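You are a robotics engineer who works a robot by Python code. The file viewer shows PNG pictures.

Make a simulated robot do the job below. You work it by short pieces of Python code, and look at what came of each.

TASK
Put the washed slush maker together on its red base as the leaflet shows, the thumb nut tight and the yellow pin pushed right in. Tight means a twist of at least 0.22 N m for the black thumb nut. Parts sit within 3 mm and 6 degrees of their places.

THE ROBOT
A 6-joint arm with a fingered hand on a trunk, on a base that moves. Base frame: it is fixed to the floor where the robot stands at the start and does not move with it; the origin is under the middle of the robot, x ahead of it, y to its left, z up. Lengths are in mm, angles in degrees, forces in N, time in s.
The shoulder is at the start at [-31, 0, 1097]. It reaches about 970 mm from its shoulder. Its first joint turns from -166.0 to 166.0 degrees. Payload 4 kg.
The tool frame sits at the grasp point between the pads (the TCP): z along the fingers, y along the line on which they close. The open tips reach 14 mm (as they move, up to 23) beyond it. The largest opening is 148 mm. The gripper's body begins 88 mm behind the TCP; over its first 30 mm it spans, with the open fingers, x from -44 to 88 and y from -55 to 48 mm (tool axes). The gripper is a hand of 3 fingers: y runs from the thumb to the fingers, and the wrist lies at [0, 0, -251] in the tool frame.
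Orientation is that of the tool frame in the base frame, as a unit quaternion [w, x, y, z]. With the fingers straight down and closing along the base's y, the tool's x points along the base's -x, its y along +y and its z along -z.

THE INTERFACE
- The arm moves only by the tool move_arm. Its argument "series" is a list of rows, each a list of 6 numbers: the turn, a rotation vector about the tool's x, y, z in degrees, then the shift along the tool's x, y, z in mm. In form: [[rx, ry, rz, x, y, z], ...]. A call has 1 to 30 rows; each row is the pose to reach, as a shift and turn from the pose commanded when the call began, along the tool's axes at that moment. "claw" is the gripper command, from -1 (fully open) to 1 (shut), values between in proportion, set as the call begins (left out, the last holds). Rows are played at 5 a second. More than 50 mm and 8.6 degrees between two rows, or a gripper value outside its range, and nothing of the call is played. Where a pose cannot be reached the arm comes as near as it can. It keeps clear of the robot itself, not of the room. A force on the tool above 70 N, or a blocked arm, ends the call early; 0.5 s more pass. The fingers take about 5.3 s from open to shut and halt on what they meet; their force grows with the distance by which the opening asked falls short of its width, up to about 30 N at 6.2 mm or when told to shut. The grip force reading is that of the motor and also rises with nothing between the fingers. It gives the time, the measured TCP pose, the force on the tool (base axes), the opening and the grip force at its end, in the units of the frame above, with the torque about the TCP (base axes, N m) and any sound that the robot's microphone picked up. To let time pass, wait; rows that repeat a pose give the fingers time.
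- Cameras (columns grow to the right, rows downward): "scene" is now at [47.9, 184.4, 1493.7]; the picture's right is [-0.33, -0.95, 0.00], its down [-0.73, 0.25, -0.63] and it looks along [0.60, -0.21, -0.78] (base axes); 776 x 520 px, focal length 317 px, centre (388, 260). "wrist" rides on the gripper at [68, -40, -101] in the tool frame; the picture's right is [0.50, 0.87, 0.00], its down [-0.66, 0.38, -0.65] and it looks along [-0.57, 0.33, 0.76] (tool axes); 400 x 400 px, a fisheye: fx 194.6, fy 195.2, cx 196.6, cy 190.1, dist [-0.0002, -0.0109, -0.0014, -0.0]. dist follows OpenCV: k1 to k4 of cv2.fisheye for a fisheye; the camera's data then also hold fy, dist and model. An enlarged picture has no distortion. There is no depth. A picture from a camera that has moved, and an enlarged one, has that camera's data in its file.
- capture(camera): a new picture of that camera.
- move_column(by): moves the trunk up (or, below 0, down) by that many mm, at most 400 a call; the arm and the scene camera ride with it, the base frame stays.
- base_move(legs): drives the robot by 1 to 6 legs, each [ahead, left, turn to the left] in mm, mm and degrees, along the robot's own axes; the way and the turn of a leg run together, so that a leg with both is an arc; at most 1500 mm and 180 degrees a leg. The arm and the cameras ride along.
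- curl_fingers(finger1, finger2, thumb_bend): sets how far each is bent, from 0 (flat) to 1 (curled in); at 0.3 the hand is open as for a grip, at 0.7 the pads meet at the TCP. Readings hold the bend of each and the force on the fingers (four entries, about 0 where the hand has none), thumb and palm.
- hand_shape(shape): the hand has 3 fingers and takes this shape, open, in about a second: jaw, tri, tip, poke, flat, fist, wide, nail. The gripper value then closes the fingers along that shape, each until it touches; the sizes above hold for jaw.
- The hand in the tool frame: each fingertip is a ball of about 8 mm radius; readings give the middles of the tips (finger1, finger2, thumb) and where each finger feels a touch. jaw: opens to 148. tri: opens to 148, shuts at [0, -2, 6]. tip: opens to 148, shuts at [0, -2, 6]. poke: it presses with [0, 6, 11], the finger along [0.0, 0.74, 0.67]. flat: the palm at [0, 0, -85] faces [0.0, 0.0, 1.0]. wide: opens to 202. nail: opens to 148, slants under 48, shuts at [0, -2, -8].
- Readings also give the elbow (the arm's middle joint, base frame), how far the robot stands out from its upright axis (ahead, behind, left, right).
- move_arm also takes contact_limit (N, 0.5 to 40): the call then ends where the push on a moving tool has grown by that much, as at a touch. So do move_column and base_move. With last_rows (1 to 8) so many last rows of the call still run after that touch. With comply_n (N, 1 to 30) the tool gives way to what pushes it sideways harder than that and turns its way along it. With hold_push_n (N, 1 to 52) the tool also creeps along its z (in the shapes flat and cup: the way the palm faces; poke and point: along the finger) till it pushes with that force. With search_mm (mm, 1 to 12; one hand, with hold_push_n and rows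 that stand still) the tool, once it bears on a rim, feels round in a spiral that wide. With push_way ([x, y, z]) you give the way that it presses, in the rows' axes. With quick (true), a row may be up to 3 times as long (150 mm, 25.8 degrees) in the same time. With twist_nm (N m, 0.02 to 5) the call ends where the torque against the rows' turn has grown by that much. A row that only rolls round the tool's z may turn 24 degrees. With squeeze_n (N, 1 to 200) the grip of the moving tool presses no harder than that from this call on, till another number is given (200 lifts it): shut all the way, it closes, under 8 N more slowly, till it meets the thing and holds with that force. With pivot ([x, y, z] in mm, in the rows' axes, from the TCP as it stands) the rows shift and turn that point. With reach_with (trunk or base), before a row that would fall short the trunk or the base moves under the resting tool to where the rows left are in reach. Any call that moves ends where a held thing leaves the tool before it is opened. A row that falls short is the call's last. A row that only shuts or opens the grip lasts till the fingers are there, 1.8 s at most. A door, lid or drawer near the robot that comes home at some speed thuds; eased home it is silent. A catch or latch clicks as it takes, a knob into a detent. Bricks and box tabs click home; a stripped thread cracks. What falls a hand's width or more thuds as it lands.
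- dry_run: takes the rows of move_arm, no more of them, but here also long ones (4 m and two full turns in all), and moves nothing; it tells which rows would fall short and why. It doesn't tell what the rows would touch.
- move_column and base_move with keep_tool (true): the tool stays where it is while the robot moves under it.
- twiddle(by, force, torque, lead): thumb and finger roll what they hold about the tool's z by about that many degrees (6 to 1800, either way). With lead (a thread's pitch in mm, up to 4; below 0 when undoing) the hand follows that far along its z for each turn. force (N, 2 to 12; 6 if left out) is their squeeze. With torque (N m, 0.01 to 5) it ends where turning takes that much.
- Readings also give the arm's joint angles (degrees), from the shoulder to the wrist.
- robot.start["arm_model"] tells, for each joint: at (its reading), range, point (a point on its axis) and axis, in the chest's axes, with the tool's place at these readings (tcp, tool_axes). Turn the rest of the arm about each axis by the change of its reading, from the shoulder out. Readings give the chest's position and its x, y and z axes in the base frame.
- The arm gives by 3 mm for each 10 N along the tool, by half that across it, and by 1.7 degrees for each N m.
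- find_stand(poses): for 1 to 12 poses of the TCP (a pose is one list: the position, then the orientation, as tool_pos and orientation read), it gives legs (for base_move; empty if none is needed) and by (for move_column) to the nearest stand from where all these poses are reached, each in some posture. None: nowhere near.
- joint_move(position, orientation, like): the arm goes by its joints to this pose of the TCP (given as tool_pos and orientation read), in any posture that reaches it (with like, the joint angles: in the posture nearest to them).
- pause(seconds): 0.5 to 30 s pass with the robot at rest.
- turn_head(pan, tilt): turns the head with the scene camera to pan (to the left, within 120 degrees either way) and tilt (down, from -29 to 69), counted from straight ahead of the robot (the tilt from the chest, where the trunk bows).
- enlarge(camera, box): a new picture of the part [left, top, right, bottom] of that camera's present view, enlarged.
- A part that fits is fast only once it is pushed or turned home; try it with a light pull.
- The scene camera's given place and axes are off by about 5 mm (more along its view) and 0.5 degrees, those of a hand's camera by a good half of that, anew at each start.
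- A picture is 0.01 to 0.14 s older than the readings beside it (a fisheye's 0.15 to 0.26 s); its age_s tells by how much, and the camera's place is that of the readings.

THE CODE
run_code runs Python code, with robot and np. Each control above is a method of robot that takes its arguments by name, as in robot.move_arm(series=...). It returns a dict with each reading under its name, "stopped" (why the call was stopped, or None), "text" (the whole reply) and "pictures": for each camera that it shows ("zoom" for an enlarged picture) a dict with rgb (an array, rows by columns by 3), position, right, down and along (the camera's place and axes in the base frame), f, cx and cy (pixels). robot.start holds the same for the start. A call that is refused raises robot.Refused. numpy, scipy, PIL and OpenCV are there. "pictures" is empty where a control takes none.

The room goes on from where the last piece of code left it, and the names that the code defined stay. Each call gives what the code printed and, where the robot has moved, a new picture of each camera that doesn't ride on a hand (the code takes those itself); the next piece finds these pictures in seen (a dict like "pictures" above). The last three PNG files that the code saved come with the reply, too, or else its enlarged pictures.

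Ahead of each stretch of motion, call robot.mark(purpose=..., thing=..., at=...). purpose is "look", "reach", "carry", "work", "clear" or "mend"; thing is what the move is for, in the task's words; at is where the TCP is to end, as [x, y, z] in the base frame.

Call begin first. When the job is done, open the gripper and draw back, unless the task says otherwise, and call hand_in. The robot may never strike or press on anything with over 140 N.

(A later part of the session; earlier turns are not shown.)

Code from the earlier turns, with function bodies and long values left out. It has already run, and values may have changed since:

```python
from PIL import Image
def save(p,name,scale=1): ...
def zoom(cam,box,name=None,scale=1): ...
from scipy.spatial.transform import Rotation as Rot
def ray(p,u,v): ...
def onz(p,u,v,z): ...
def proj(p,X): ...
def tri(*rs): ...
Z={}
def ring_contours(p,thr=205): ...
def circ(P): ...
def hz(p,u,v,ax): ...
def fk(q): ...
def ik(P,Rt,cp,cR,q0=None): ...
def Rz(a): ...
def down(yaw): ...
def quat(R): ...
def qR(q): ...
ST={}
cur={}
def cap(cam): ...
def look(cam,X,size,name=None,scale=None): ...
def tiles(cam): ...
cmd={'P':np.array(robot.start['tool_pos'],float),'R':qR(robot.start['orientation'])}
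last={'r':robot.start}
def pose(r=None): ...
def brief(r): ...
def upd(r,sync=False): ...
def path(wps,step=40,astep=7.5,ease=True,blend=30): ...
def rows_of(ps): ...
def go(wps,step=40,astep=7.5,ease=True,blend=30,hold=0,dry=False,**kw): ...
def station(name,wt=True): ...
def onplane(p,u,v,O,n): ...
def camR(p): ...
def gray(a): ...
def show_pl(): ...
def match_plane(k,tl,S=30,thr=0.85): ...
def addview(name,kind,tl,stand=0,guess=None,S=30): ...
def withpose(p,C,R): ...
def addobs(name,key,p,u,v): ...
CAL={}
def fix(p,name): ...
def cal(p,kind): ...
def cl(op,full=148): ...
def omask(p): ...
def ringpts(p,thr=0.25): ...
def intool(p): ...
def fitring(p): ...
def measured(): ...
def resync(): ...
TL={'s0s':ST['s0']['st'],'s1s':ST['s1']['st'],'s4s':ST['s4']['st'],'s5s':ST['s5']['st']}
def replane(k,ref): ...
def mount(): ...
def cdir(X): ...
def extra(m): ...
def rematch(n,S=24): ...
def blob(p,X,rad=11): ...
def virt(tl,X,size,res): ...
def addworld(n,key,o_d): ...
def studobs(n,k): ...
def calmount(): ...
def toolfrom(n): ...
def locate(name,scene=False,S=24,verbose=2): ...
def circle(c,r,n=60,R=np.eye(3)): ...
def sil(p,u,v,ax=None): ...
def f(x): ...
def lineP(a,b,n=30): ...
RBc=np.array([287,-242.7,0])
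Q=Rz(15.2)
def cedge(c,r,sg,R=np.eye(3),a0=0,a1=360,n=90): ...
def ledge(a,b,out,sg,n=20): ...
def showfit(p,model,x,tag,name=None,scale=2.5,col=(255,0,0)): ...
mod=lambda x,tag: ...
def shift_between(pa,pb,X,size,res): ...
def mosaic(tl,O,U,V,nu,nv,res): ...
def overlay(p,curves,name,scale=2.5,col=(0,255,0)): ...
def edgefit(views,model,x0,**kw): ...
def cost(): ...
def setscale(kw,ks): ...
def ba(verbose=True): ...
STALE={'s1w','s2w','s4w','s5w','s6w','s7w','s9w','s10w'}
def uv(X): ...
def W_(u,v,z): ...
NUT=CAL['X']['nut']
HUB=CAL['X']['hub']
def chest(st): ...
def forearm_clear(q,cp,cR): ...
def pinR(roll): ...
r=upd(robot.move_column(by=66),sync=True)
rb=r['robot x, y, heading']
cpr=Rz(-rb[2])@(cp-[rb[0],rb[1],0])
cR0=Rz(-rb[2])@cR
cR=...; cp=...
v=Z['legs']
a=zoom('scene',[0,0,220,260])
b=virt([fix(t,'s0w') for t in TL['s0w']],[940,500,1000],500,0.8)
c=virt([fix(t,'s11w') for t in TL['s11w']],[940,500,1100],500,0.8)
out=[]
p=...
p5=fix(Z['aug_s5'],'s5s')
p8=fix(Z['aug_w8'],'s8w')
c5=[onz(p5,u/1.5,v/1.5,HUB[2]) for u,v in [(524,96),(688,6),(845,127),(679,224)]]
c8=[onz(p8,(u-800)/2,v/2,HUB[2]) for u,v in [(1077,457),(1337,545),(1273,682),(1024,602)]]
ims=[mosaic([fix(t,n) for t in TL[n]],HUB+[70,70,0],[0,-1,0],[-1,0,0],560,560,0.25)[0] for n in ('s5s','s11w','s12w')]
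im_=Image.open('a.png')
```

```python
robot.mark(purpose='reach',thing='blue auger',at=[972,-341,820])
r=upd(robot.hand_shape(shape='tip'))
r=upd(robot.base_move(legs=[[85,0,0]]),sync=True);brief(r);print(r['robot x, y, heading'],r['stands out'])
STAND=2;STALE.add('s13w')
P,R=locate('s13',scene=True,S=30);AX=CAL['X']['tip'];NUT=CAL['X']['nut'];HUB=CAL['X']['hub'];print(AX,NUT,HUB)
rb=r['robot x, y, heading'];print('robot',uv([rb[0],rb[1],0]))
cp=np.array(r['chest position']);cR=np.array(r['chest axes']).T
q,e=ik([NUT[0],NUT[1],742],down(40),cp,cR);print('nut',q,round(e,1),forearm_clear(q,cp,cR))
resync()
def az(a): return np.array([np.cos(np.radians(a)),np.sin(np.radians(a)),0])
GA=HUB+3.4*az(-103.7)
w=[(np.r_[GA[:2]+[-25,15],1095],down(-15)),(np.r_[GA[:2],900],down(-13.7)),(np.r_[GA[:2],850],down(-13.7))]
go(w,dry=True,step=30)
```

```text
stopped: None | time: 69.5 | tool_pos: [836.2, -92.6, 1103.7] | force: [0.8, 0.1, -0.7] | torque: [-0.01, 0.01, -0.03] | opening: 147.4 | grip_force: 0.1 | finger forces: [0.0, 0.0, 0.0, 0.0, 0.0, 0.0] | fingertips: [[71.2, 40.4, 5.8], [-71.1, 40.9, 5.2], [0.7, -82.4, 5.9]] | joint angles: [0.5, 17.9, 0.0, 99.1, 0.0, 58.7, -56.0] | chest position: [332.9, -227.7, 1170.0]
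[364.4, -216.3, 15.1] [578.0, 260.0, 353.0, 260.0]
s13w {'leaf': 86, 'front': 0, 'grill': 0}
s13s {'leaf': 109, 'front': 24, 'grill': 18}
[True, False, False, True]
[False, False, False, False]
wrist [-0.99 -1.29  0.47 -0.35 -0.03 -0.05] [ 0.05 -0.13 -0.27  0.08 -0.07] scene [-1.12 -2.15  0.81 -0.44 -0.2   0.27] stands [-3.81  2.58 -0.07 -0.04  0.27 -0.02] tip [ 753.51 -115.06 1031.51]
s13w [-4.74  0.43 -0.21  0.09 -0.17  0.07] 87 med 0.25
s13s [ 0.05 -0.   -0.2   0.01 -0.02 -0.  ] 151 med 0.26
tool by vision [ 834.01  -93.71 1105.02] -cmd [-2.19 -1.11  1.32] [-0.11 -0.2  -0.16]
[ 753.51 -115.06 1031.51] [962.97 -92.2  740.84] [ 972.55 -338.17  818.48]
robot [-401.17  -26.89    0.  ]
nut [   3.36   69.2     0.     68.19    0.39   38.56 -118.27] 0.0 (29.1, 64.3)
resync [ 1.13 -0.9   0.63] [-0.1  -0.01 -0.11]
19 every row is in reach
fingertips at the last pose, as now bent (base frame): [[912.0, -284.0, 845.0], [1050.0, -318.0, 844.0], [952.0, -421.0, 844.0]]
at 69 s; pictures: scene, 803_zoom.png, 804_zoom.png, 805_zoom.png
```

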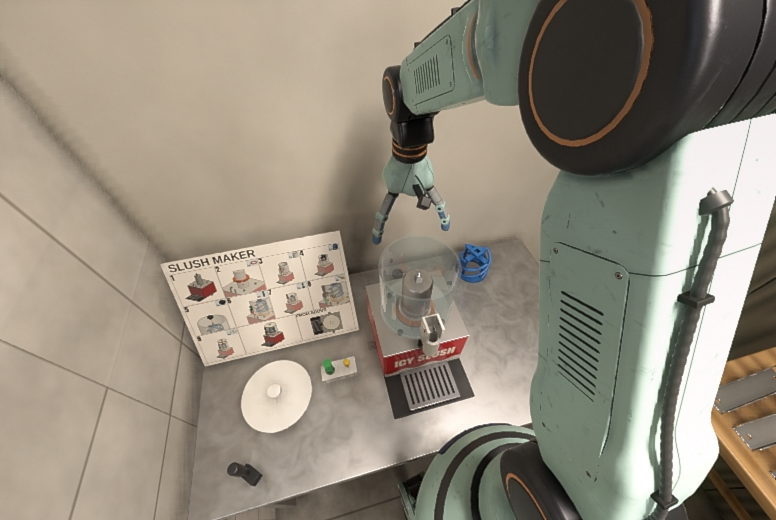

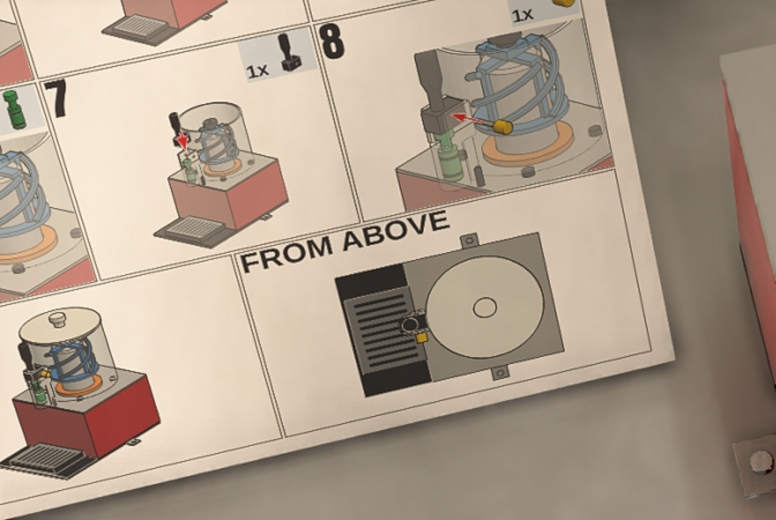

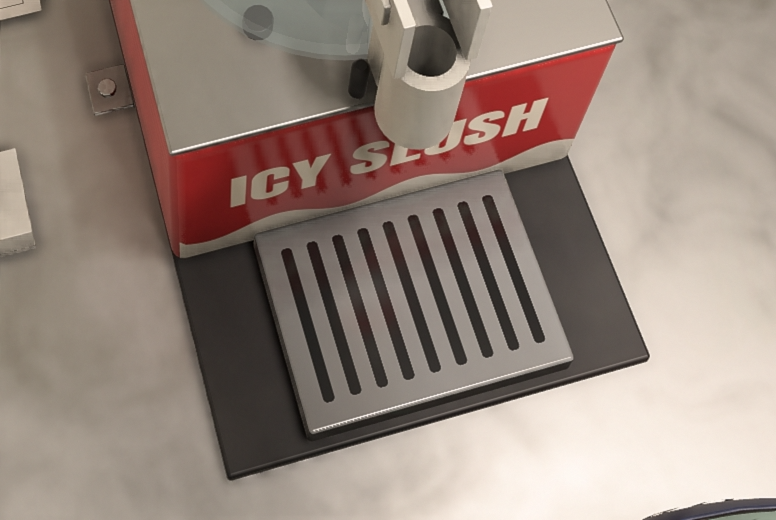

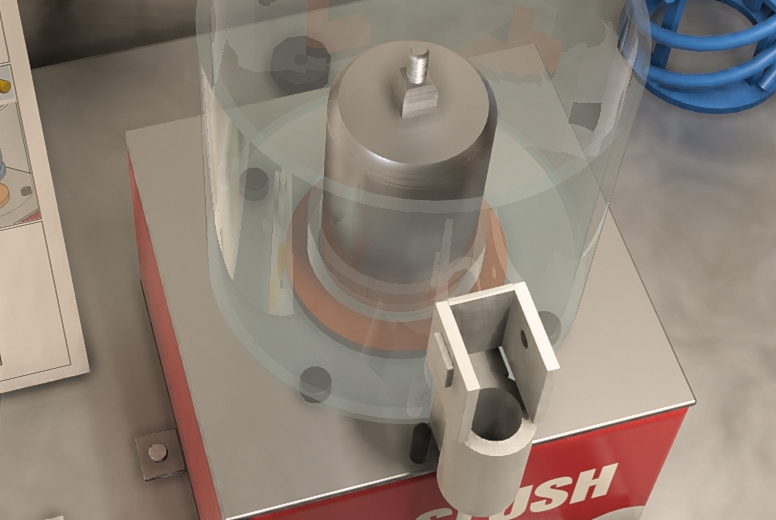

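```python
w=[([925,-265,1080],down(-15)),(np.r_[GA[:2],920],down(-13.7)),(np.r_[GA[:2],848],down(-13.7))]
r=go(w,step=30,claw=cl(60),hold=1)
P,R=locate('s14')
Z['hub_w14']=look('wrist',HUB,75)
def sqedges(c,h,yaw,sg,R=np.eye(3),n=20):
    out=[]
    for k in range(4):
        a=R@az(yaw+90*k);b=R@az(yaw+90*k+90);out.append(ledge(np.array(c)+h*a-h*b,np.array(c)+h*a+h*b,a,sg,n))
    return out
hubmod=lambda x,tag:sqedges(x[:3],x[4],x[3],0)+sqedges(x[:3],x[5],x[3],0)
V_=[(fix(Z['hub_w14'],'s14w'),0),(fix(Z['aug_s5'],'s5s'),0),(fix(Z['aug_w8'],'s8w'),0)]
xh=edgefit(V_,hubmod,np.r_[CAL['X']['hub'],31.3,15.7,7.7],ranges=(6,3,2))
showfit(V_[0][0],hubmod,xh,0,'a.png');save(ST['s14']['wrist'],'b.png',2.5);print(r['stands out'])
print(tri(ray(fix(Z['aug_s5'],'s5s'),483/1.5,322/1.5),ray(fix(Z['aug_w8'],'s8w'),(1540-800)/2,573/2)))
```

```text
stopped: None | time: 73.4 | tool_pos: [970.7, -340.8, 848.0] | force: [0.0, -0.5, 0.5] | torque: [0.0, 0.0, 0.03] | opening: 60.5 | grip_force: 0.1 | finger forces: [0.0, 0.1, 0.0, 0.1, 0.0, 0.1] | fingertips: [[33.3, 18.7, 5.7], [-33.0, 19.6, 6.0], [0.3, -38.2, 5.8]] | joint angles: [26.7, 57.9, 0.0, 72.8, 2.9, 45.6, -89.5] | chest position: [332.1, -227.1, 1169.9]
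   > joints allow a turn about the tool's z of: [260.0, -80.0]
   err [-1.04  0.68  0.  ] [ 0.31 -0.27  0.03]
s14w {'leaf': 0, 'front': 0, 'grill': 0}
[False, False, False, False]
wrist [-0.99 -1.29  0.47 -0.35 -0.03 -0.05] [ 0.05 -0.13 -0.27  0.08 -0.07] scene [-1.12 -2.15  0.81 -0.44 -0.2   0.27] stands [-3.81  2.58 -0.07 -0.04  0.27 -0.02] tip [ 753.51 -115.06 1031.51]
s13s [ 0.05 -0.   -0.2   0.01 -0.02 -0.  ] 151 med 0.26
s14w [0. 0. 0. 0. 0. 0.] 0 med None
tool by vision [ 970.97 -340.42  848.31] -cmd [-0.78  1.05  0.31] [ 0.2  -0.16 -0.11]
fit [ 971.26 -337.79  819.74   30.56   15.92    7.61] n 399 med px 0.63
[622.0, 260.0, 353.0, 350.0]
(array([ 946.1 , -305.96,  805.96]), [0.3, 0.3])
at 73 s; pictures: scene, a.png, b.png
```

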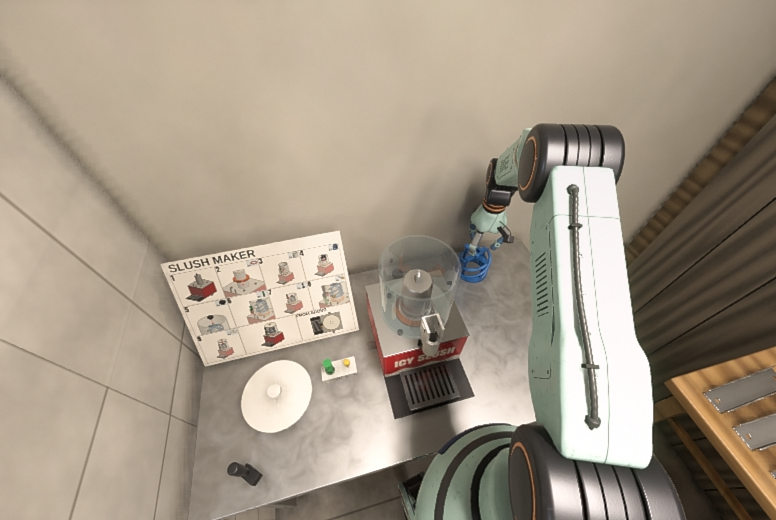

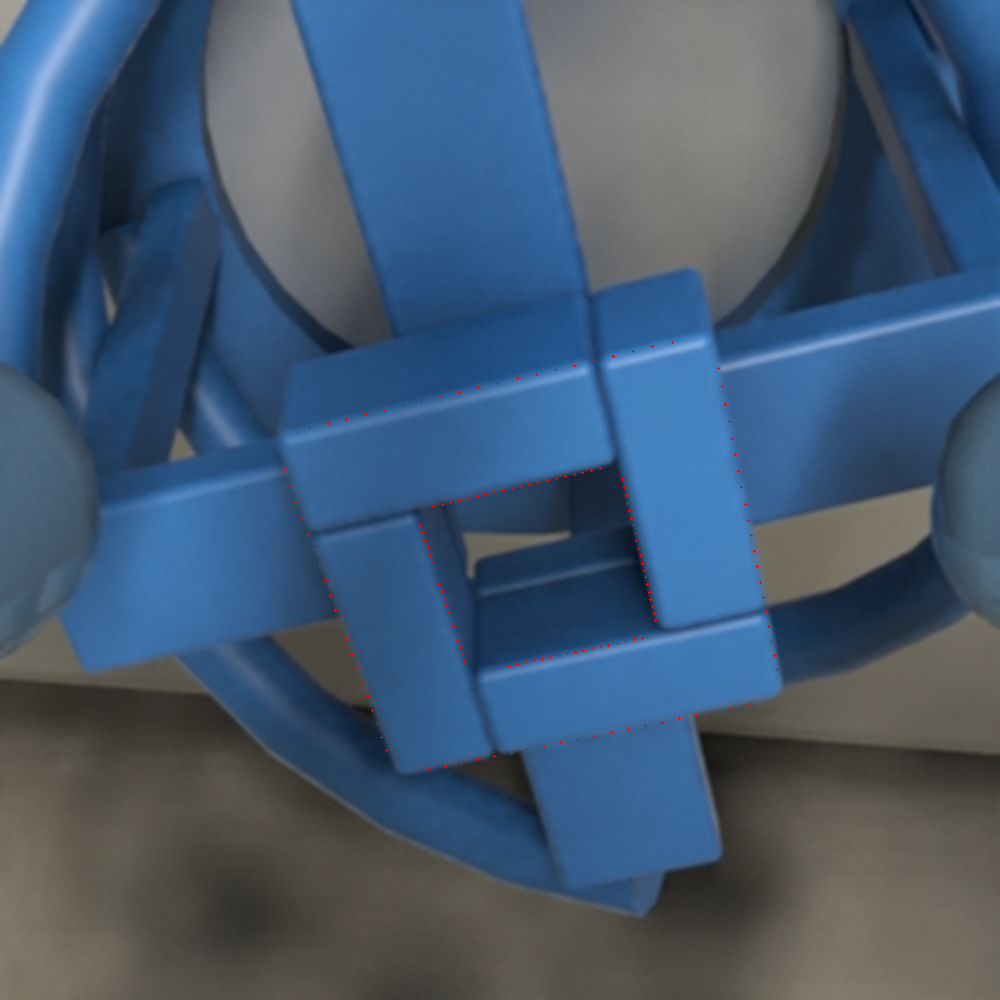

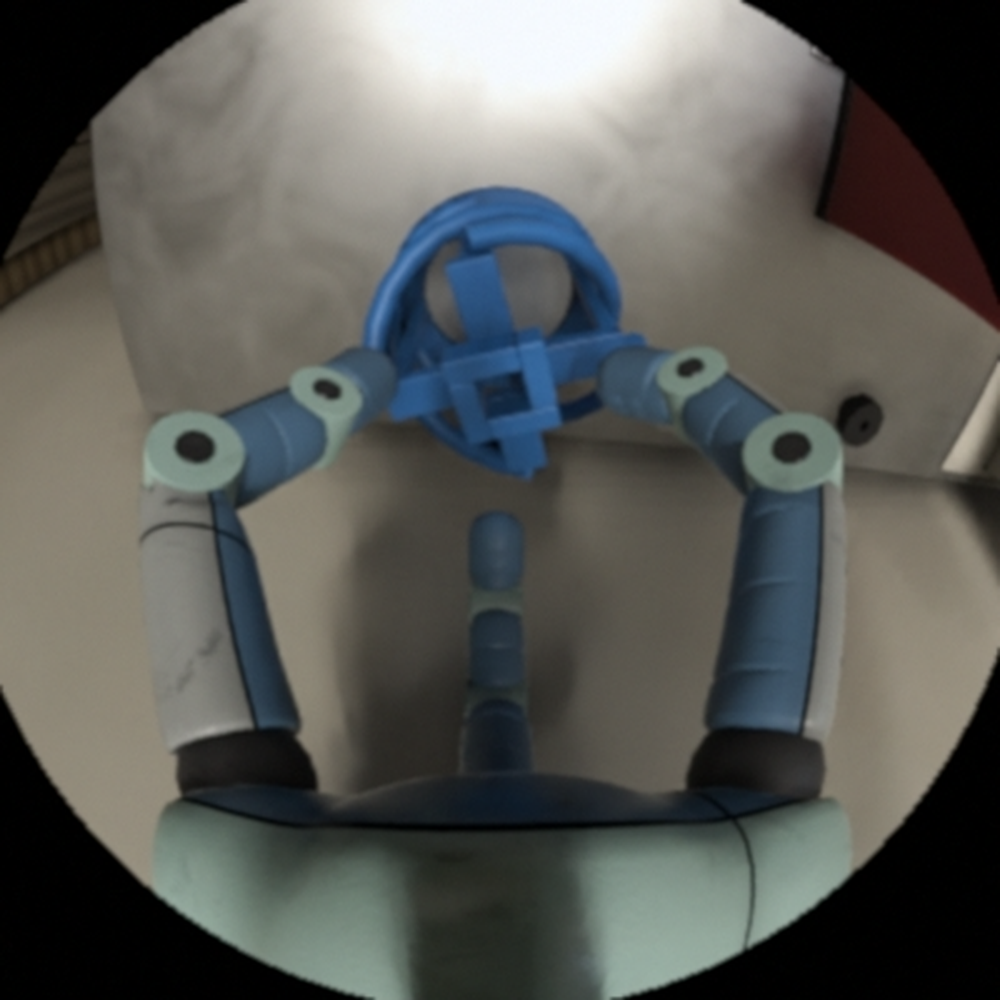

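```python
xw=edgefit(V_[:1],hubmod,np.r_[xh[:4],15.8,7.7],ranges=(3,2),prior=[9,9,9,9,.001,1]);print(xw[:3]-P)
p=V_[0][0];print([ (z,np.linalg.norm(onz(p,90/2.5,670/2.5,z)[:2]-xw[:2]),np.linalg.norm(onz(p,720/2.5,857/2.5,z)[:2]-xw[:2]),np.linalg.norm(onz(p,567/2.5,886/2.5,z)[:2]-xw[:2])) for z in xw[2]-np.array([10,12,14])])
Z['nut_w14']=look('wrist',NUT,60)
P0=cmd['P']+[-.4,-.5,0]
r=go([([P0[0],P0[1],819],down(-14.2))],step=4,contact_limit=2,ease=False)
save(cap('wrist'),'a.png',2.5)
```

```text
fit [ 970.93 -337.91  820.19   30.45   15.8     7.61] n 164 med px 0.24
[ -0.04   2.51 -28.11]
[(np.float64(810.1921154366062), np.float64(40.594182749945546), np.float64(40.33669686695609), np.float64(40.12044238437248)), (np.float64(808.1921154366062), np.float64(41.59678747971615), np.float64(42.00677798451469), np.float64(41.8720407871397)), (np.float64(806.1921154366062), np.float64(42.627157858478284), np.float64(43.68120344128538), np.float64(43.62367140886094))]
stopped: stopped in row 8: the force on the tool changed by as much as was asked; the commanded pose now lies on the row's line, as far along as the tool got | time: 75.8 | tool_pos: [972.3, -341.2, 821.1] | force: [-0.8, -0.2, -0.2] | torque: [0.03, -0.03, 0.03] | opening: 60.5 | grip_force: 0.1 | finger forces: [0.0, 0.8, 0.1, 0.0, 0.0, 0.1] | fingertips: [[33.3, 18.7, 5.7], [-31.5, 18.8, 5.5], [0.3, -38.2, 5.8]] | joint angles: [26.6, 60.9, 0.0, 71.6, 3.1, 43.7, -89.2] | chest position: [332.0, -227.1, 1169.9]
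   > touch: [-, [-29.6, 23.0, 14.6], -]
   > joints allow a turn about the tool's z of: [260.0, -80.0]
   > stopped in row 8: the force on the tool changed by as much as was asked; the commanded pose now lies on the row's line, as far along as the tool got
   err [0. 0. 0.] [0. 0. 0.]
at 76 s; pictures: scene, a.png
```

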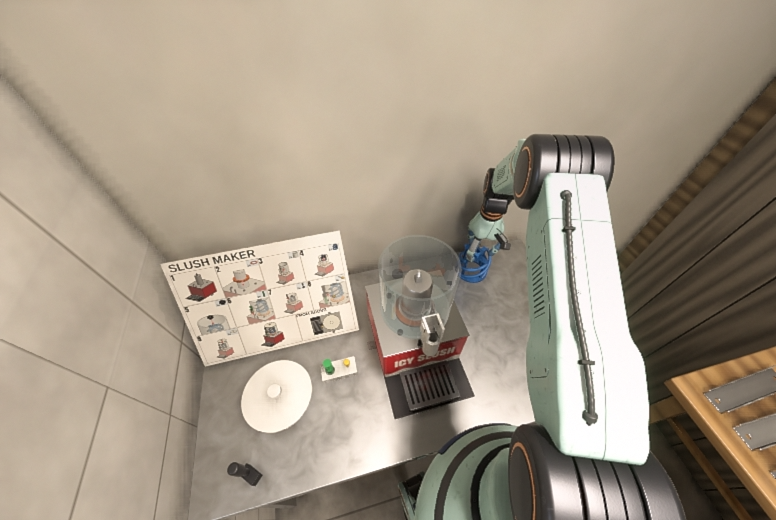

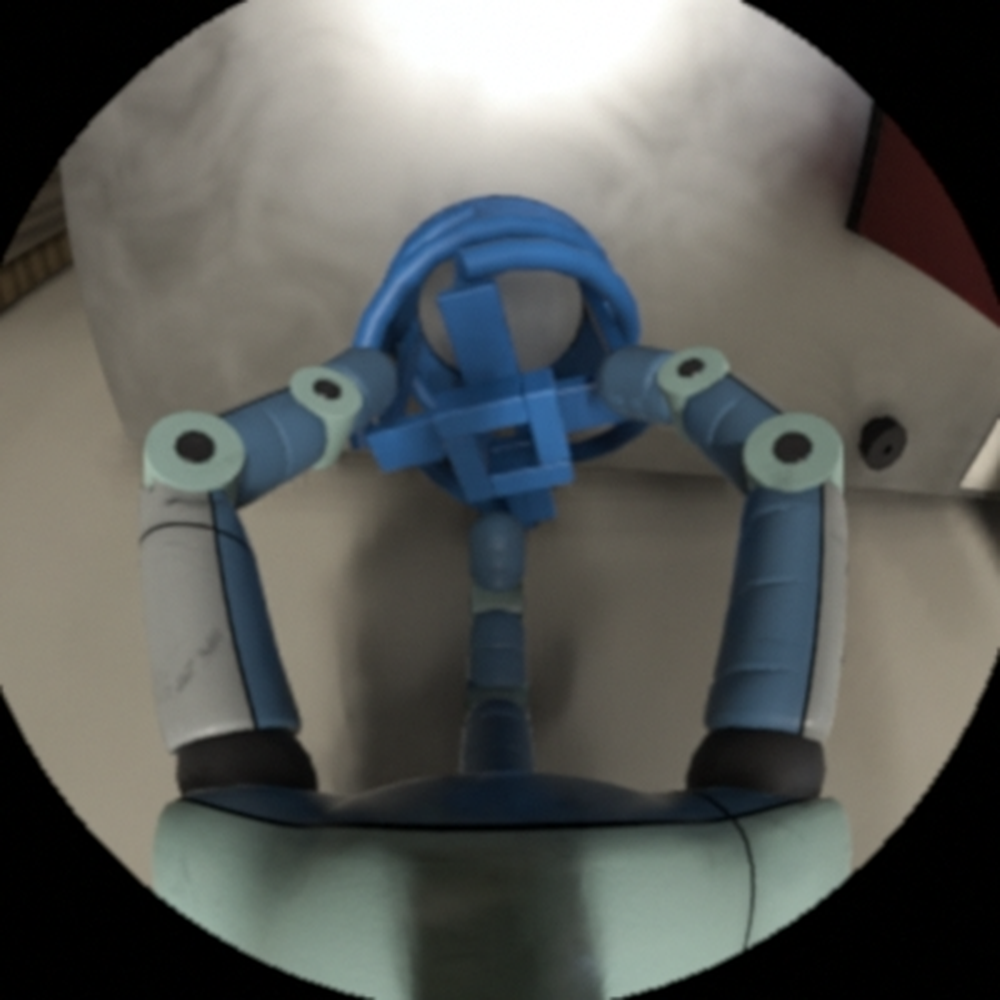

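```python
r=go([(cmd['P'],cmd['R'])],claw=1,squeeze_n=8)
def augmod(x,tag):
    Rr=Rot.from_rotvec(np.radians([x[4],x[5],0])).as_matrix();c=np.array(x[:3])
    out=sqedges(c,15.8,x[3],0,Rr)+sqedges(c,7.6,x[3],0,Rr)
    for k in range(4):
        a=Rr@az(x[3]+90*k);b=Rr@az(x[3]+90*k+90);s=c-12*Rr[:,2]
        out+=[ledge(s+17*a+7*b,s+41*a+7*b,b,0,10),ledge(s+17*a-7*b,s+41*a-7*b,-b,0,10),ledge(s+41.3*a-7*b,s+41.3*a+7*b,a,0,8)]
    return out
if r['grip_force']>5:
    robot.mark(purpose='carry',thing='blue auger',at=[753,-118,1018])
    r=go([(cmd['P']+[0,0,16],cmd['R'])],step=4,ease=False,hold=1)
save(cap('wrist'),'a.png',2.5)
AB=[130,70,270,225];Z['aug_h0']=zoom('wrist',AB,'b.png',2.5)
```

```text
stopped: None | time: 77.5 | tool_pos: [972.4, -341.2, 820.7] | force: [-0.1, -1.7, 0.2] | torque: [-0.02, 0.01, 0.01] | opening: 36.2 | grip_force: 8.2 | finger forces: [6.0, 6.2, 0.1, 0.0, 6.2, 0.1] | fingertips: [[21.7, 12.0, 4.4], [-19.5, 10.9, 4.8], [0.8, -25.6, 5.1]] | joint angles: [26.6, 61.0, 0.0, 71.5, 3.0, 43.8, -89.1] | chest position: [332.1, -227.1, 1169.9]
   > mean force: [0.34, -0.05, 0.6]
   > touch: [[18.0, 7.8, 4.6], [-15.5, 8.3, 5.0], [1.6, -20.9, 5.1]]
   > joints allow a turn about the tool's z of: [260.0, -80.0]
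   err [ 0.1 -0.  -0.4] [0.01 0.11 0.  ]
stopped: None | time: 78.6 | tool_pos: [972.3, -341.7, 836.7] | force: [0.2, 0.4, -0.7] | torque: [-0.01, 0.0, 0.0] | opening: 36.2 | grip_force: 8.0 | finger forces: [5.8, 6.2, 0.0, 0.0, 6.1, 0.0] | fingertips: [[21.3, 13.6, 4.1], [-19.5, 10.9, 4.8], [0.8, -25.6, 5.1]] | joint angles: [26.7, 59.3, 0.0, 72.1, 3.0, 44.9, -89.1] | chest position: [332.1, -227.1, 1169.9]
   > touch: [[17.8, 9.2, 4.6], [-15.3, 7.1, 5.1], [1.7, -20.8, 4.6]]
   > joints allow a turn about the tool's z of: [260.0, -80.0]
   err [ 0.  -0.5 -0.4] [0.01 0.11 0.  ]
at 79 s; pictures: scene, a.png, b.png
```

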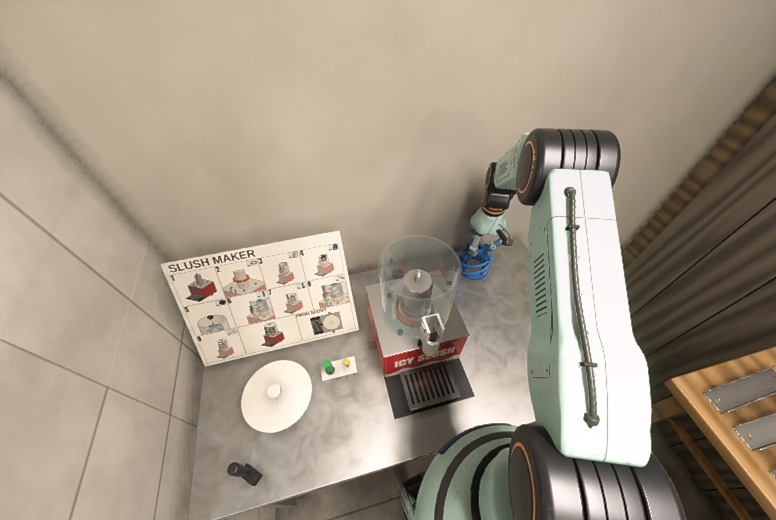

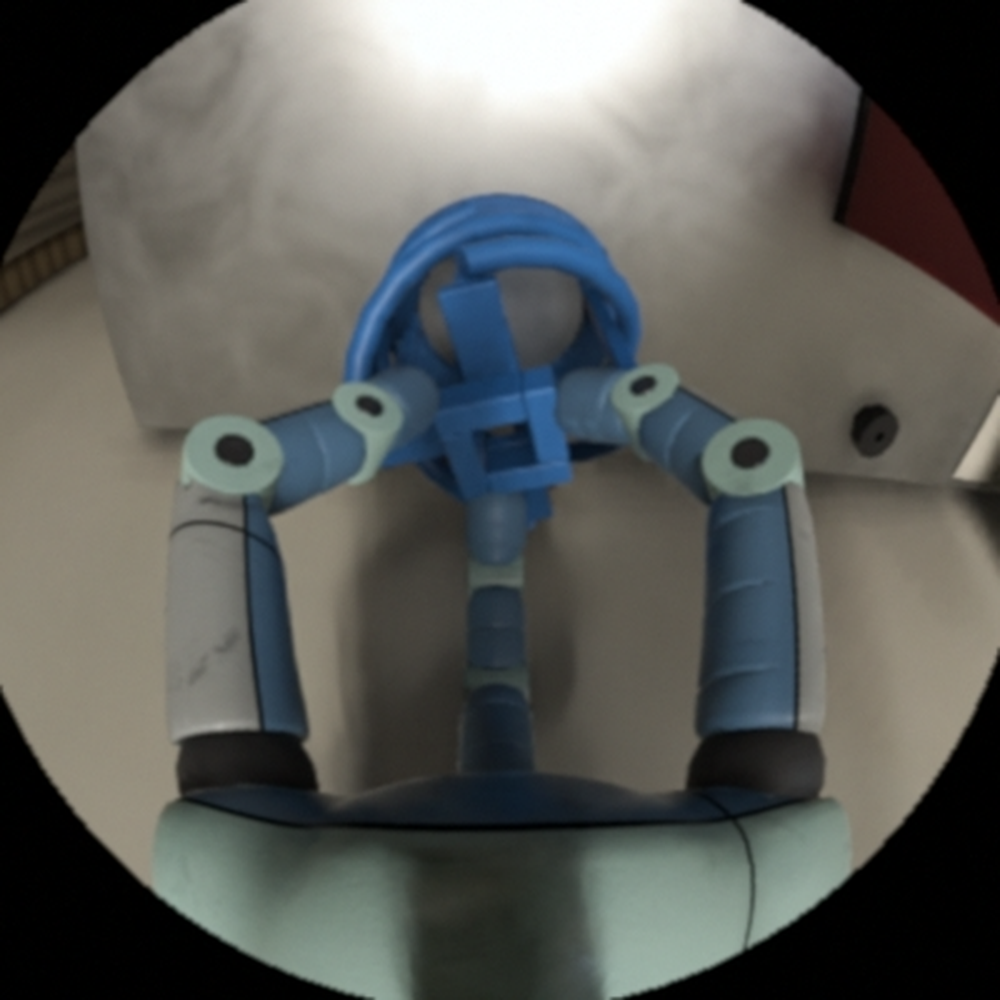

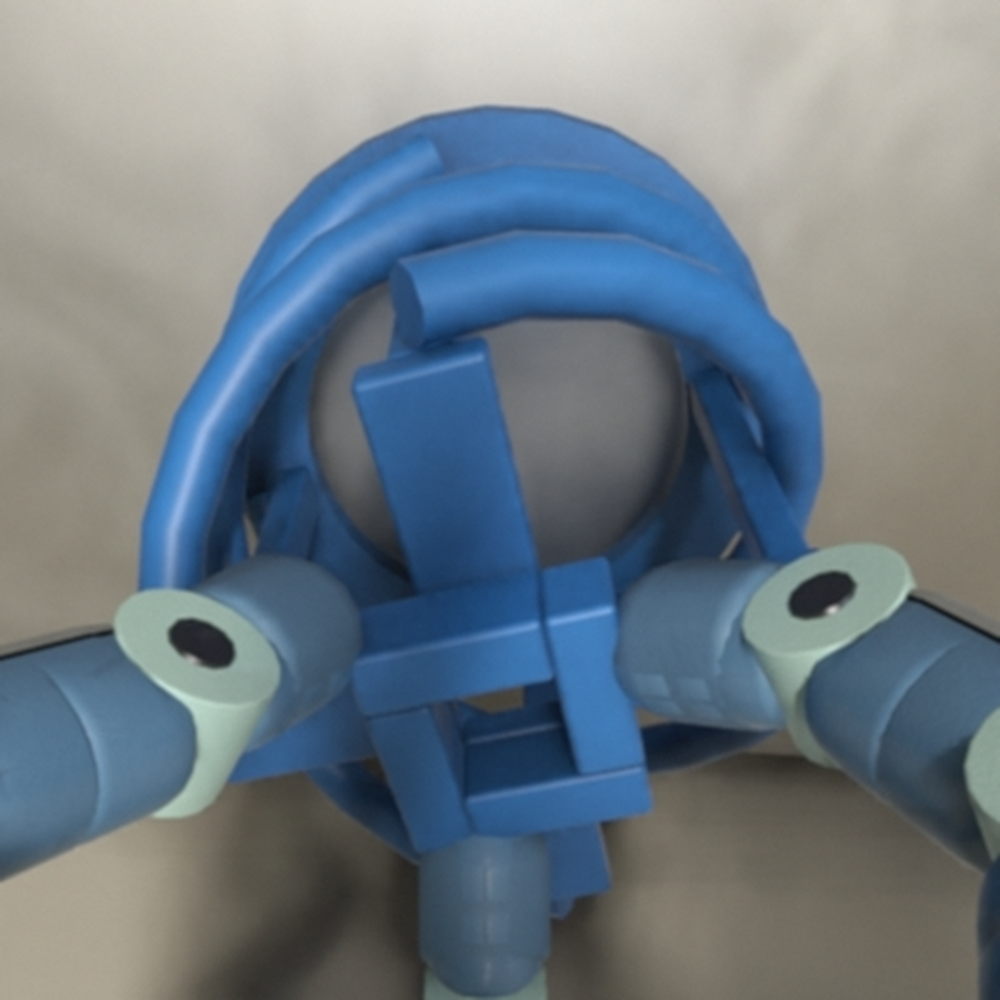

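```python
def toolof(p):
    C,Rm=calmount();Rt=camR(p)@Rm.T;return p['position']-Rt@C,Rt
def augfull(x,tag):
    Rr=Rot.from_rotvec(np.radians([x[4],x[5],0])).as_matrix();c=np.array(x[:3]);b=c-99*Rr[:,2]
    out=augmod(x,tag)
    if tag is not None: out+=[cedge(b,x[6],+1,Rr,tag-55,tag+55,40),cedge(b,x[7],-1,Rr,tag+75,tag+125,20),cedge(b,x[7],-1,Rr,tag-125,tag-75,20)]
    return out
p=cal(Z['aug_h0'],'wrist');P,R=toolof(p)
print(circ(np.array([onz(p,u/2.5,v/2.5,P[2]-100) for u,v in [(500,105),(300,195),(690,190),(240,295),(760,295)]])),circ(np.array([onz(p,u/2.5,v/2.5,P[2]-100) for u,v in [(309,420),(685,410),(390,570),(620,558)]])))
x0=np.r_[P+R@[.3,2.5,1.2],30.4,0,0,50,36.5]
xa=edgefit([(p,-164)],augfull,x0,ranges=(5,3,2),prior=[5,5,1.5,5,3,3,3,3]);showfit(p,augfull,xa,-164,'a.png')
hub_t=R.T@(xa[:3]-P);print('hub in tool',hub_t)
def yawof(R): return np.degrees(np.arctan2(-R[0,1],R[1,1]))
yawA=yawof(R)+10.75-xa[3];print(yawA)
PA=AX-down(yawA)@hub_t;print(PA)
```

```text
[ 973.31 -339.06   51.69    0.35] [ 976.11 -338.09   36.26    0.19]
fit [ 972.26 -340.22  835.66   30.39    0.55   -0.46   51.62   33.58] n 297 med px 0.3
hub in tool [1.52 1.81 0.61]
-33.950806645206995
[ 753.76 -117.41 1032.11]
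at 79 s; pictures: a.png
```

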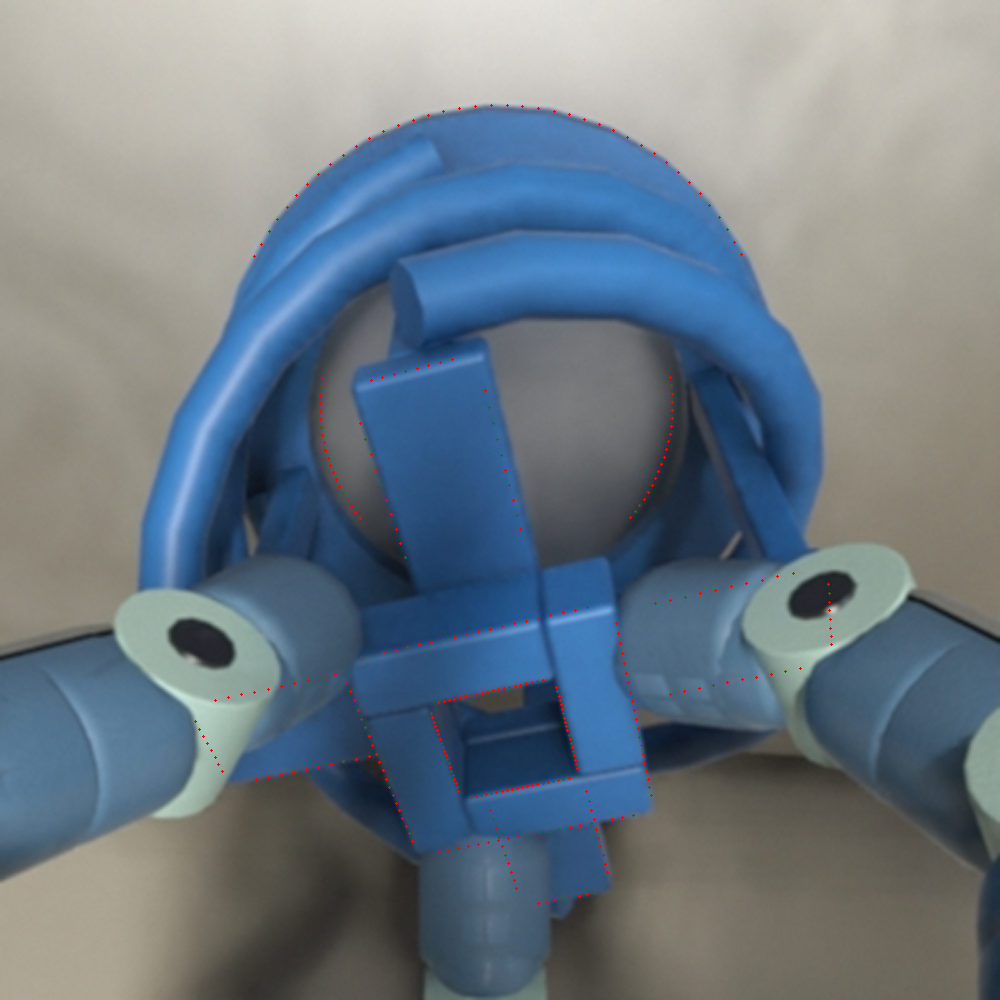

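```python
resync()
w=[([960,-325,980],down(-20)),([890,-245,1178],down(-28)),([PA[0],PA[1],1178],down(yawA)),([PA[0]-.5,PA[1]-.5,1106],down(yawA))]
r=go(w,step=32,hold=1)
P,R=locate('s15',scene=True);AX=CAL['X']['tip']
Z['aug_h1']=zoom('wrist',AB);p=fix(Z['aug_h1'],'s15w');ps=fix(look('scene',P-[0,0,60],190),'s15s')
def augfull(x,tag):
    Rr=Rot.from_rotvec(np.radians([x[4],x[5],0])).as_matrix();c=np.array(x[:3]);b=c-x[7]*Rr[:,2]
    return (augmod(x,tag) if tag[1] else [])+[cedge(b,x[6],+1,Rr,tag[0]-55,tag[0]+55,60)]
x0=np.r_[P+R@hub_t,10.75,0,0,51.7,99]
xa=edgefit([(p,(176,1)),(ps,(165,0))],augfull,x0,ranges=(6,3,2),prior=[5,5,1.5,5,3,3,1,2])
Rr=Rot.from_rotvec(np.radians([xa[4],xa[5],0])).as_matrix();print('hub',xa[:3]-AX,'bottom',xa[:3]-xa[7]*Rr[:,2]-AX)
cv_=[circle(AX,3,12),circle(AX-[0,0,35.5],30)]
overlay(p,[e[0] for e in augfull(xa,(176,1))]+cv_,'a.png',2.5,(255,0,0));overlay(ps,[e[0] for e in augfull(xa,(165,1))]+cv_,'b.png',1.8,(255,0,0));
```

```text
resync [ 0.49 -0.83 -0.62] [ 0.05  0.1  -0.09]
stopped: None | time: 83.5 | tool_pos: [751.8, -115.6, 1106.0] | force: [0.3, -0.4, -0.7] | torque: [-0.05, 0.02, -0.01] | opening: 36.2 | grip_force: 8.6 | finger forces: [6.1, 5.8, 0.1, 0.0, 6.9, 0.0] | fingertips: [[22.0, 11.8, 4.9], [-19.5, 10.9, 4.8], [-0.7, -25.6, 5.7]] | joint angles: [0.4, 6.0, 0.0, 116.2, -0.2, 54.0, -41.2] | chest position: [332.1, -227.1, 1169.9]
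   > touch: [[17.9, 8.1, 4.4], [-16.4, 7.2, 5.6], [2.0, -20.9, 4.3]]
   > joints allow a turn about the tool's z of: [210.0, -130.0]
   err [-1.46  2.31  0.  ] [-0.22  0.07  0.12]
s15w {'leaf': 100, 'front': 0, 'grill': 0}
s15s {'leaf': 109, 'front': 24, 'grill': 18}
[True, True, False, False]
[False, False, False, False]
wrist [-1.02 -1.35  0.41 -0.34 -0.02 -0.07] [ 0.06 -0.13 -0.2  -0.   -0.07] scene [-0.85 -2.01  0.88 -0.43 -0.22  0.26] stands [-3.85  2.37 -0.08 -0.08  0.2  -0.03] tip [ 753.49 -115.2  1031.46]
s15w [-0.21  0.25  0.28 -0.09  0.09 -0.  ] 102 med 0.26
s15s [ 0.09 -0.02 -0.13  0.01 -0.02 -0.  ] 151 med 0.23
tool by vision [ 751.85 -115.7  1106.57] -cmd [-1.41  2.2   0.57] [-0.29  0.26  0.17]
fit [ 751.86 -113.53 1105.32   10.65    0.08   -0.26   51.97   98.84] n 331 med px 0.31
hub [-1.63  1.67 73.87] bottom [ -1.19   1.81 -24.97]
at 84 s; pictures: scene, a.png, b.png
```

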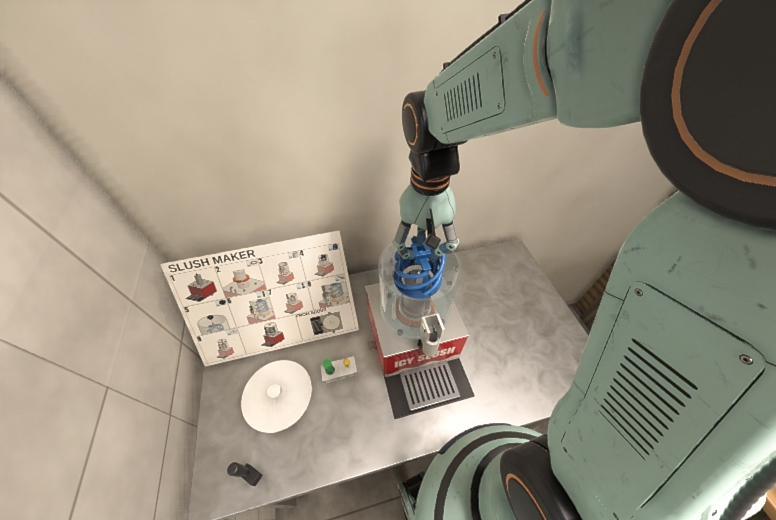

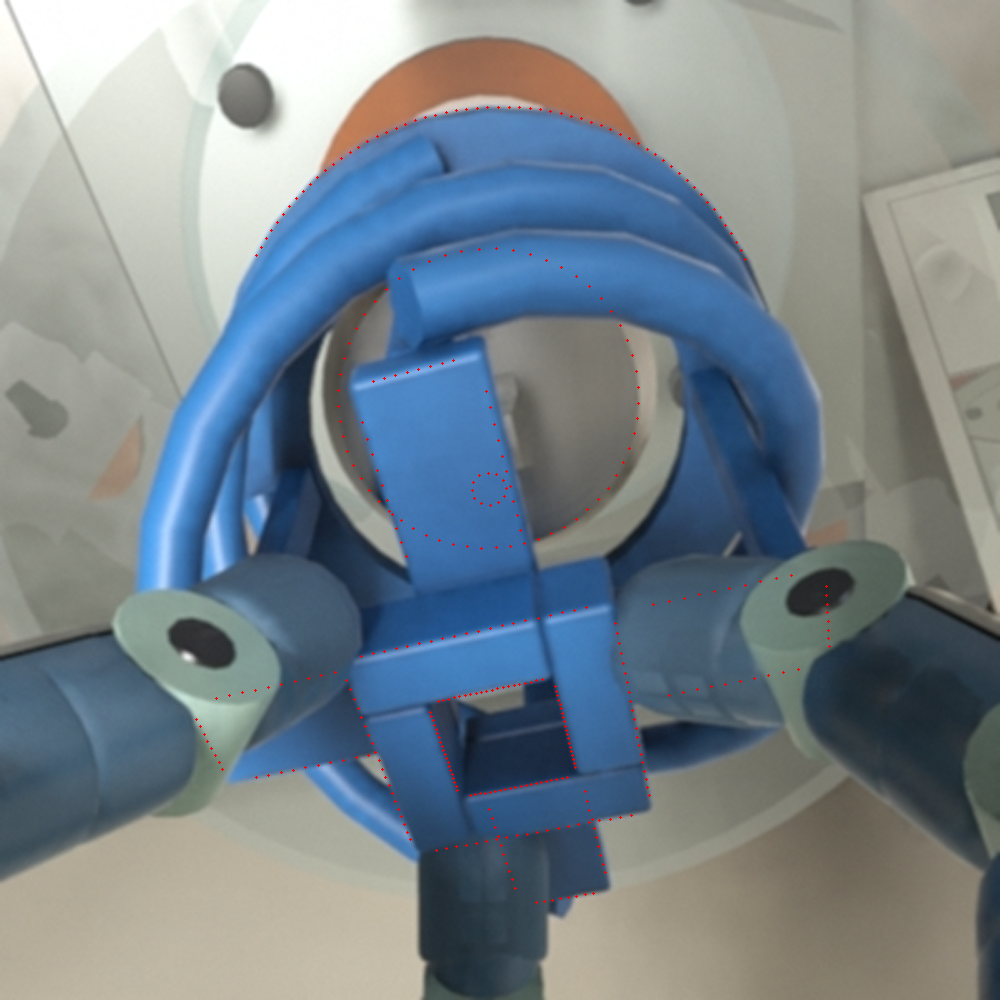

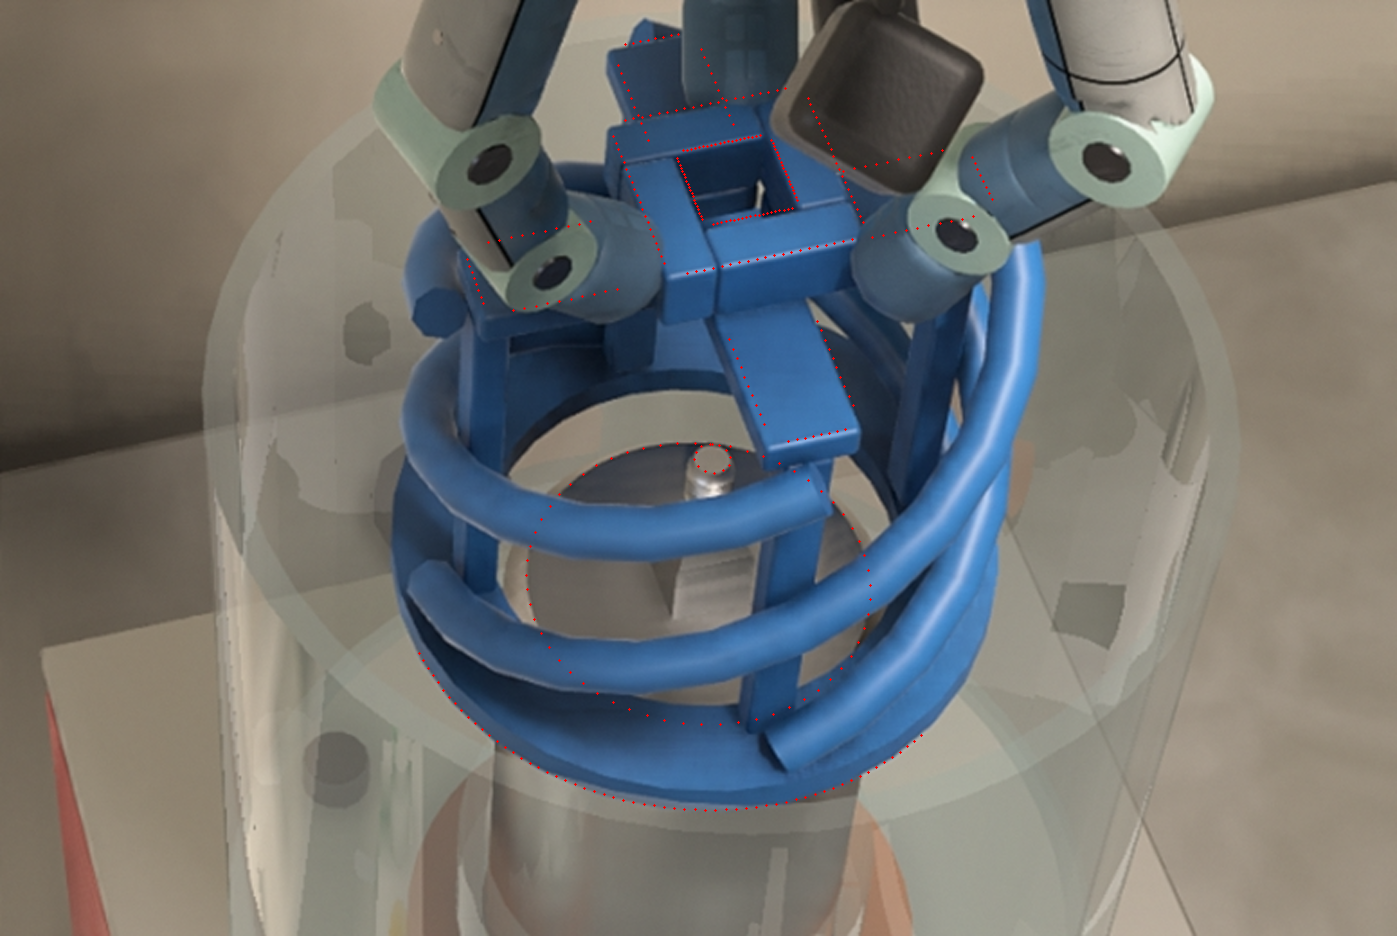

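```python
hub_t=R.T@(xa[:3]-P)
P0=cmd['P']+[1.5,-1.7,0]
r=go([([P0[0],P0[1],1100],cmd['R']),([P0[0],P0[1],1034],cmd['R'])],step=5,blend=1,contact_limit=2.5,ease=False,hold=1)
P,R=locate('s16',scene=True);AX=CAL['X']['tip'];print('hub',P+R@hub_t-AX)
p=fix(look('wrist',P,70),'s16w');ps=fix(look('scene',P-[0,0,10],100),'s16s')
x1=np.r_[P+R@hub_t,xa[3:]]
Image.fromarray(np.hstack([overlay(p,[e[0] for e in augmod(x1,0)]+cv_,None,1.3,(255,0,0)),overlay(ps,[e[0] for e in augmod(x1,0)]+cv_,None,1,(255,0,0))])).save('a.png')
```

```text
stopped: None | time: 86.9 | tool_pos: [752.8, -118.5, 1033.8] | force: [1.0, 0.3, -1.8] | torque: [0.01, 0.04, -0.04] | opening: 36.4 | grip_force: 7.6 | finger forces: [6.4, 5.3, 0.0, 0.0, 7.9, 0.0] | fingertips: [[22.0, 11.8, 4.9], [-19.4, 11.1, 5.5], [-0.5, -26.4, 4.4]] | joint angles: [0.8, 12.7, 0.0, 121.1, -0.2, 42.3, -41.5] | chest position: [332.2, -227.1, 1169.9]
   > touch: [[17.6, 8.5, 5.8], [-15.9, 7.5, 5.7], [1.6, -21.3, 5.4]]
   > joints allow a turn about the tool's z of: [210.0, -130.0]
   err [-1.96  1.11 -0.2 ] [-0.22  0.07  0.12]
s16w {'leaf': 86, 'front': 0, 'grill': 0}
s16s {'leaf': 109, 'front': 24, 'grill': 18}
[True, True, False, False]
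[False, False, False, False]
wrist [-1.02 -1.28  0.42 -0.32 -0.02 -0.07] [ 0.1  -0.08 -0.21  0.01 -0.07] scene [-0.72 -1.84  0.76 -0.45 -0.22  0.26] stands [-4.26  2.36 -0.08 -0.26  0.12 -0.03] tip [ 753.26 -115.36 1030.89]
s16w [ 0.74  0.43  2.24 -0.01 -0.03  0.01] 88 med 0.26
s16s [ 0.02 -0.03 -0.05  0.01 -0.02 -0.  ] 151 med 0.21
tool by vision [ 753.59 -118.15 1035.77] -cmd [-1.17  1.46  1.77] [-0.21  0.15  0.2 ]
hub [ 0.33 -0.61  3.64]
at 87 s; pictures: scene, a.png
```

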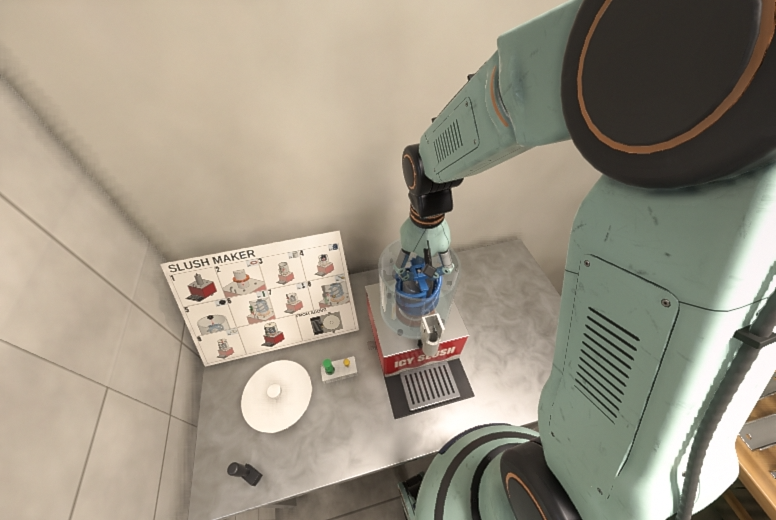

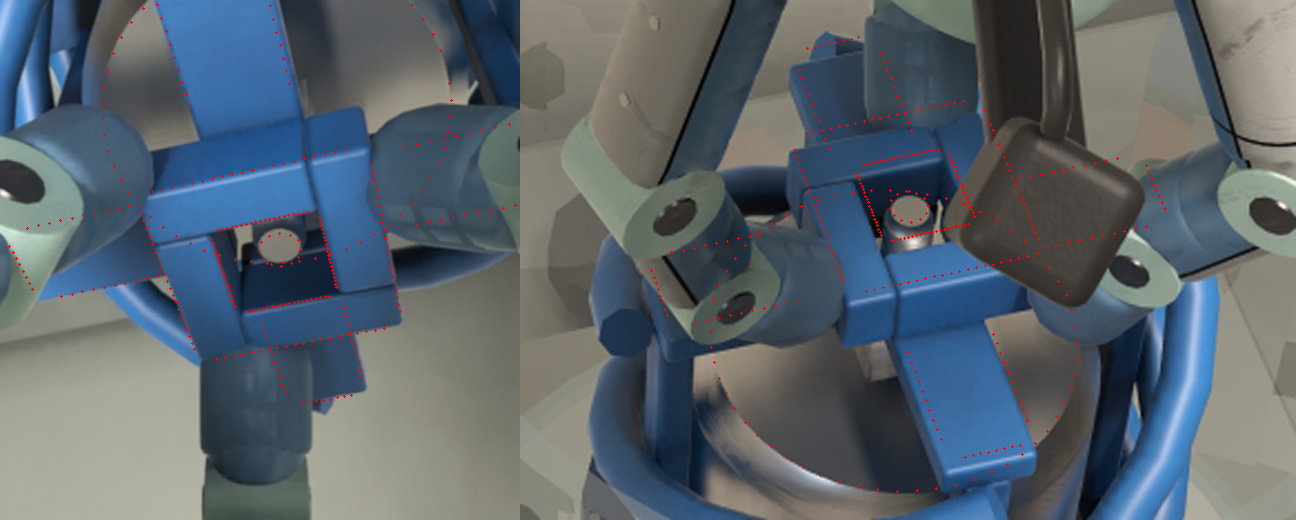

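```python
STALE.add('s16w');ba(False);AX=CAL['X']['tip']
P0=cmd['P']+[0,.4,0]
r=go([([P0[0],P0[1],1008],cmd['R'])],step=3,contact_limit=5,ease=False)
P,R=locate('s17',scene=True);AX=CAL['X']['tip']
p=fix(look('wrist',P,70),'s17w');ps=fix(look('scene',P-[0,0,10],100),'s17s')
x1=edgefit([(p,0),(ps,0)],augmod,np.r_[P+R@hub_t,xa[3:6]],ranges=(4,2),prior=[3,3,3,3,2,2]);print('hub',x1[:3]-AX)
cv_=[circle(AX,3,12),circle(AX-[0,0,35.5],30)]
Image.fromarray(np.hstack([overlay(p,[e[0] for e in augmod(x1,0)]+cv_,None,1.3,(255,0,0)),overlay(ps,[e[0] for e in augmod(x1,0)]+cv_,None,1,(255,0,0))])).save('a.png')
```

```text
stopped: stopped in row 9: the force on the tool changed by as much as was asked; the commanded pose now lies on the row's line, as far along as the tool got | time: 89.2 | tool_pos: [753.2, -117.6, 1015.3] | force: [0.8, 0.5, 0.8] | torque: [-0.02, -0.02, 0.0] | opening: 36.9 | grip_force: 8.4 | finger forces: [6.7, 7.0, 0.0, 0.1, 7.8, 0.0] | fingertips: [[22.0, 11.8, 4.9], [-19.7, 11.5, 4.5], [-0.5, -26.4, 4.4]] | joint angles: [0.9, 14.8, 0.0, 121.9, -0.2, 39.3, -41.6] | chest position: [332.0, -227.0, 1169.9]
   > touch: [[18.4, 7.6, 4.8], [-16.1, 8.2, 6.9], [2.5, -21.3, 5.3]]
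   > joints allow a turn about the tool's z of: [210.0, -130.0]
   > stopped in row 9: the force on the tool changed by as much as was asked; the commanded pose now lies on the row's line, as far along as the tool got
   err [0. 0. 0.] [0. 0. 0.]
s17w {'leaf': 74, 'front': 0, 'grill': 0}
s17s {'leaf': 109, 'front': 24, 'grill': 18}
[True, True, False, False]
[False, False, False, False]
wrist [-0.99 -1.3   0.44 -0.33 -0.03 -0.07] [ 0.1  -0.12 -0.24  0.03 -0.07] scene [-0.97 -1.98  0.61 -0.43 -0.2   0.27] stands [-4.12  2.46 -0.08 -0.22  0.19 -0.03] tip [ 753.31 -115.27 1031.3 ]
s17w [ 0.57  0.17  0.18  0.02 -0.06  0.06] 76 med 0.25
s17s [-0.02 -0.05 -0.04  0.   -0.02 -0.  ] 151 med 0.19
tool by vision [ 753.59 -118.18 1015.54] -cmd [ 0.39 -0.58  0.24] [ 0.06  0.1  -0.04]
fit [ 753.3  -115.68 1014.76   10.26   -0.6    -0.4 ] n 363 med px 0.51
hub [ -0.02  -0.41 -16.55]
at 89 s; pictures: scene, a.png
```

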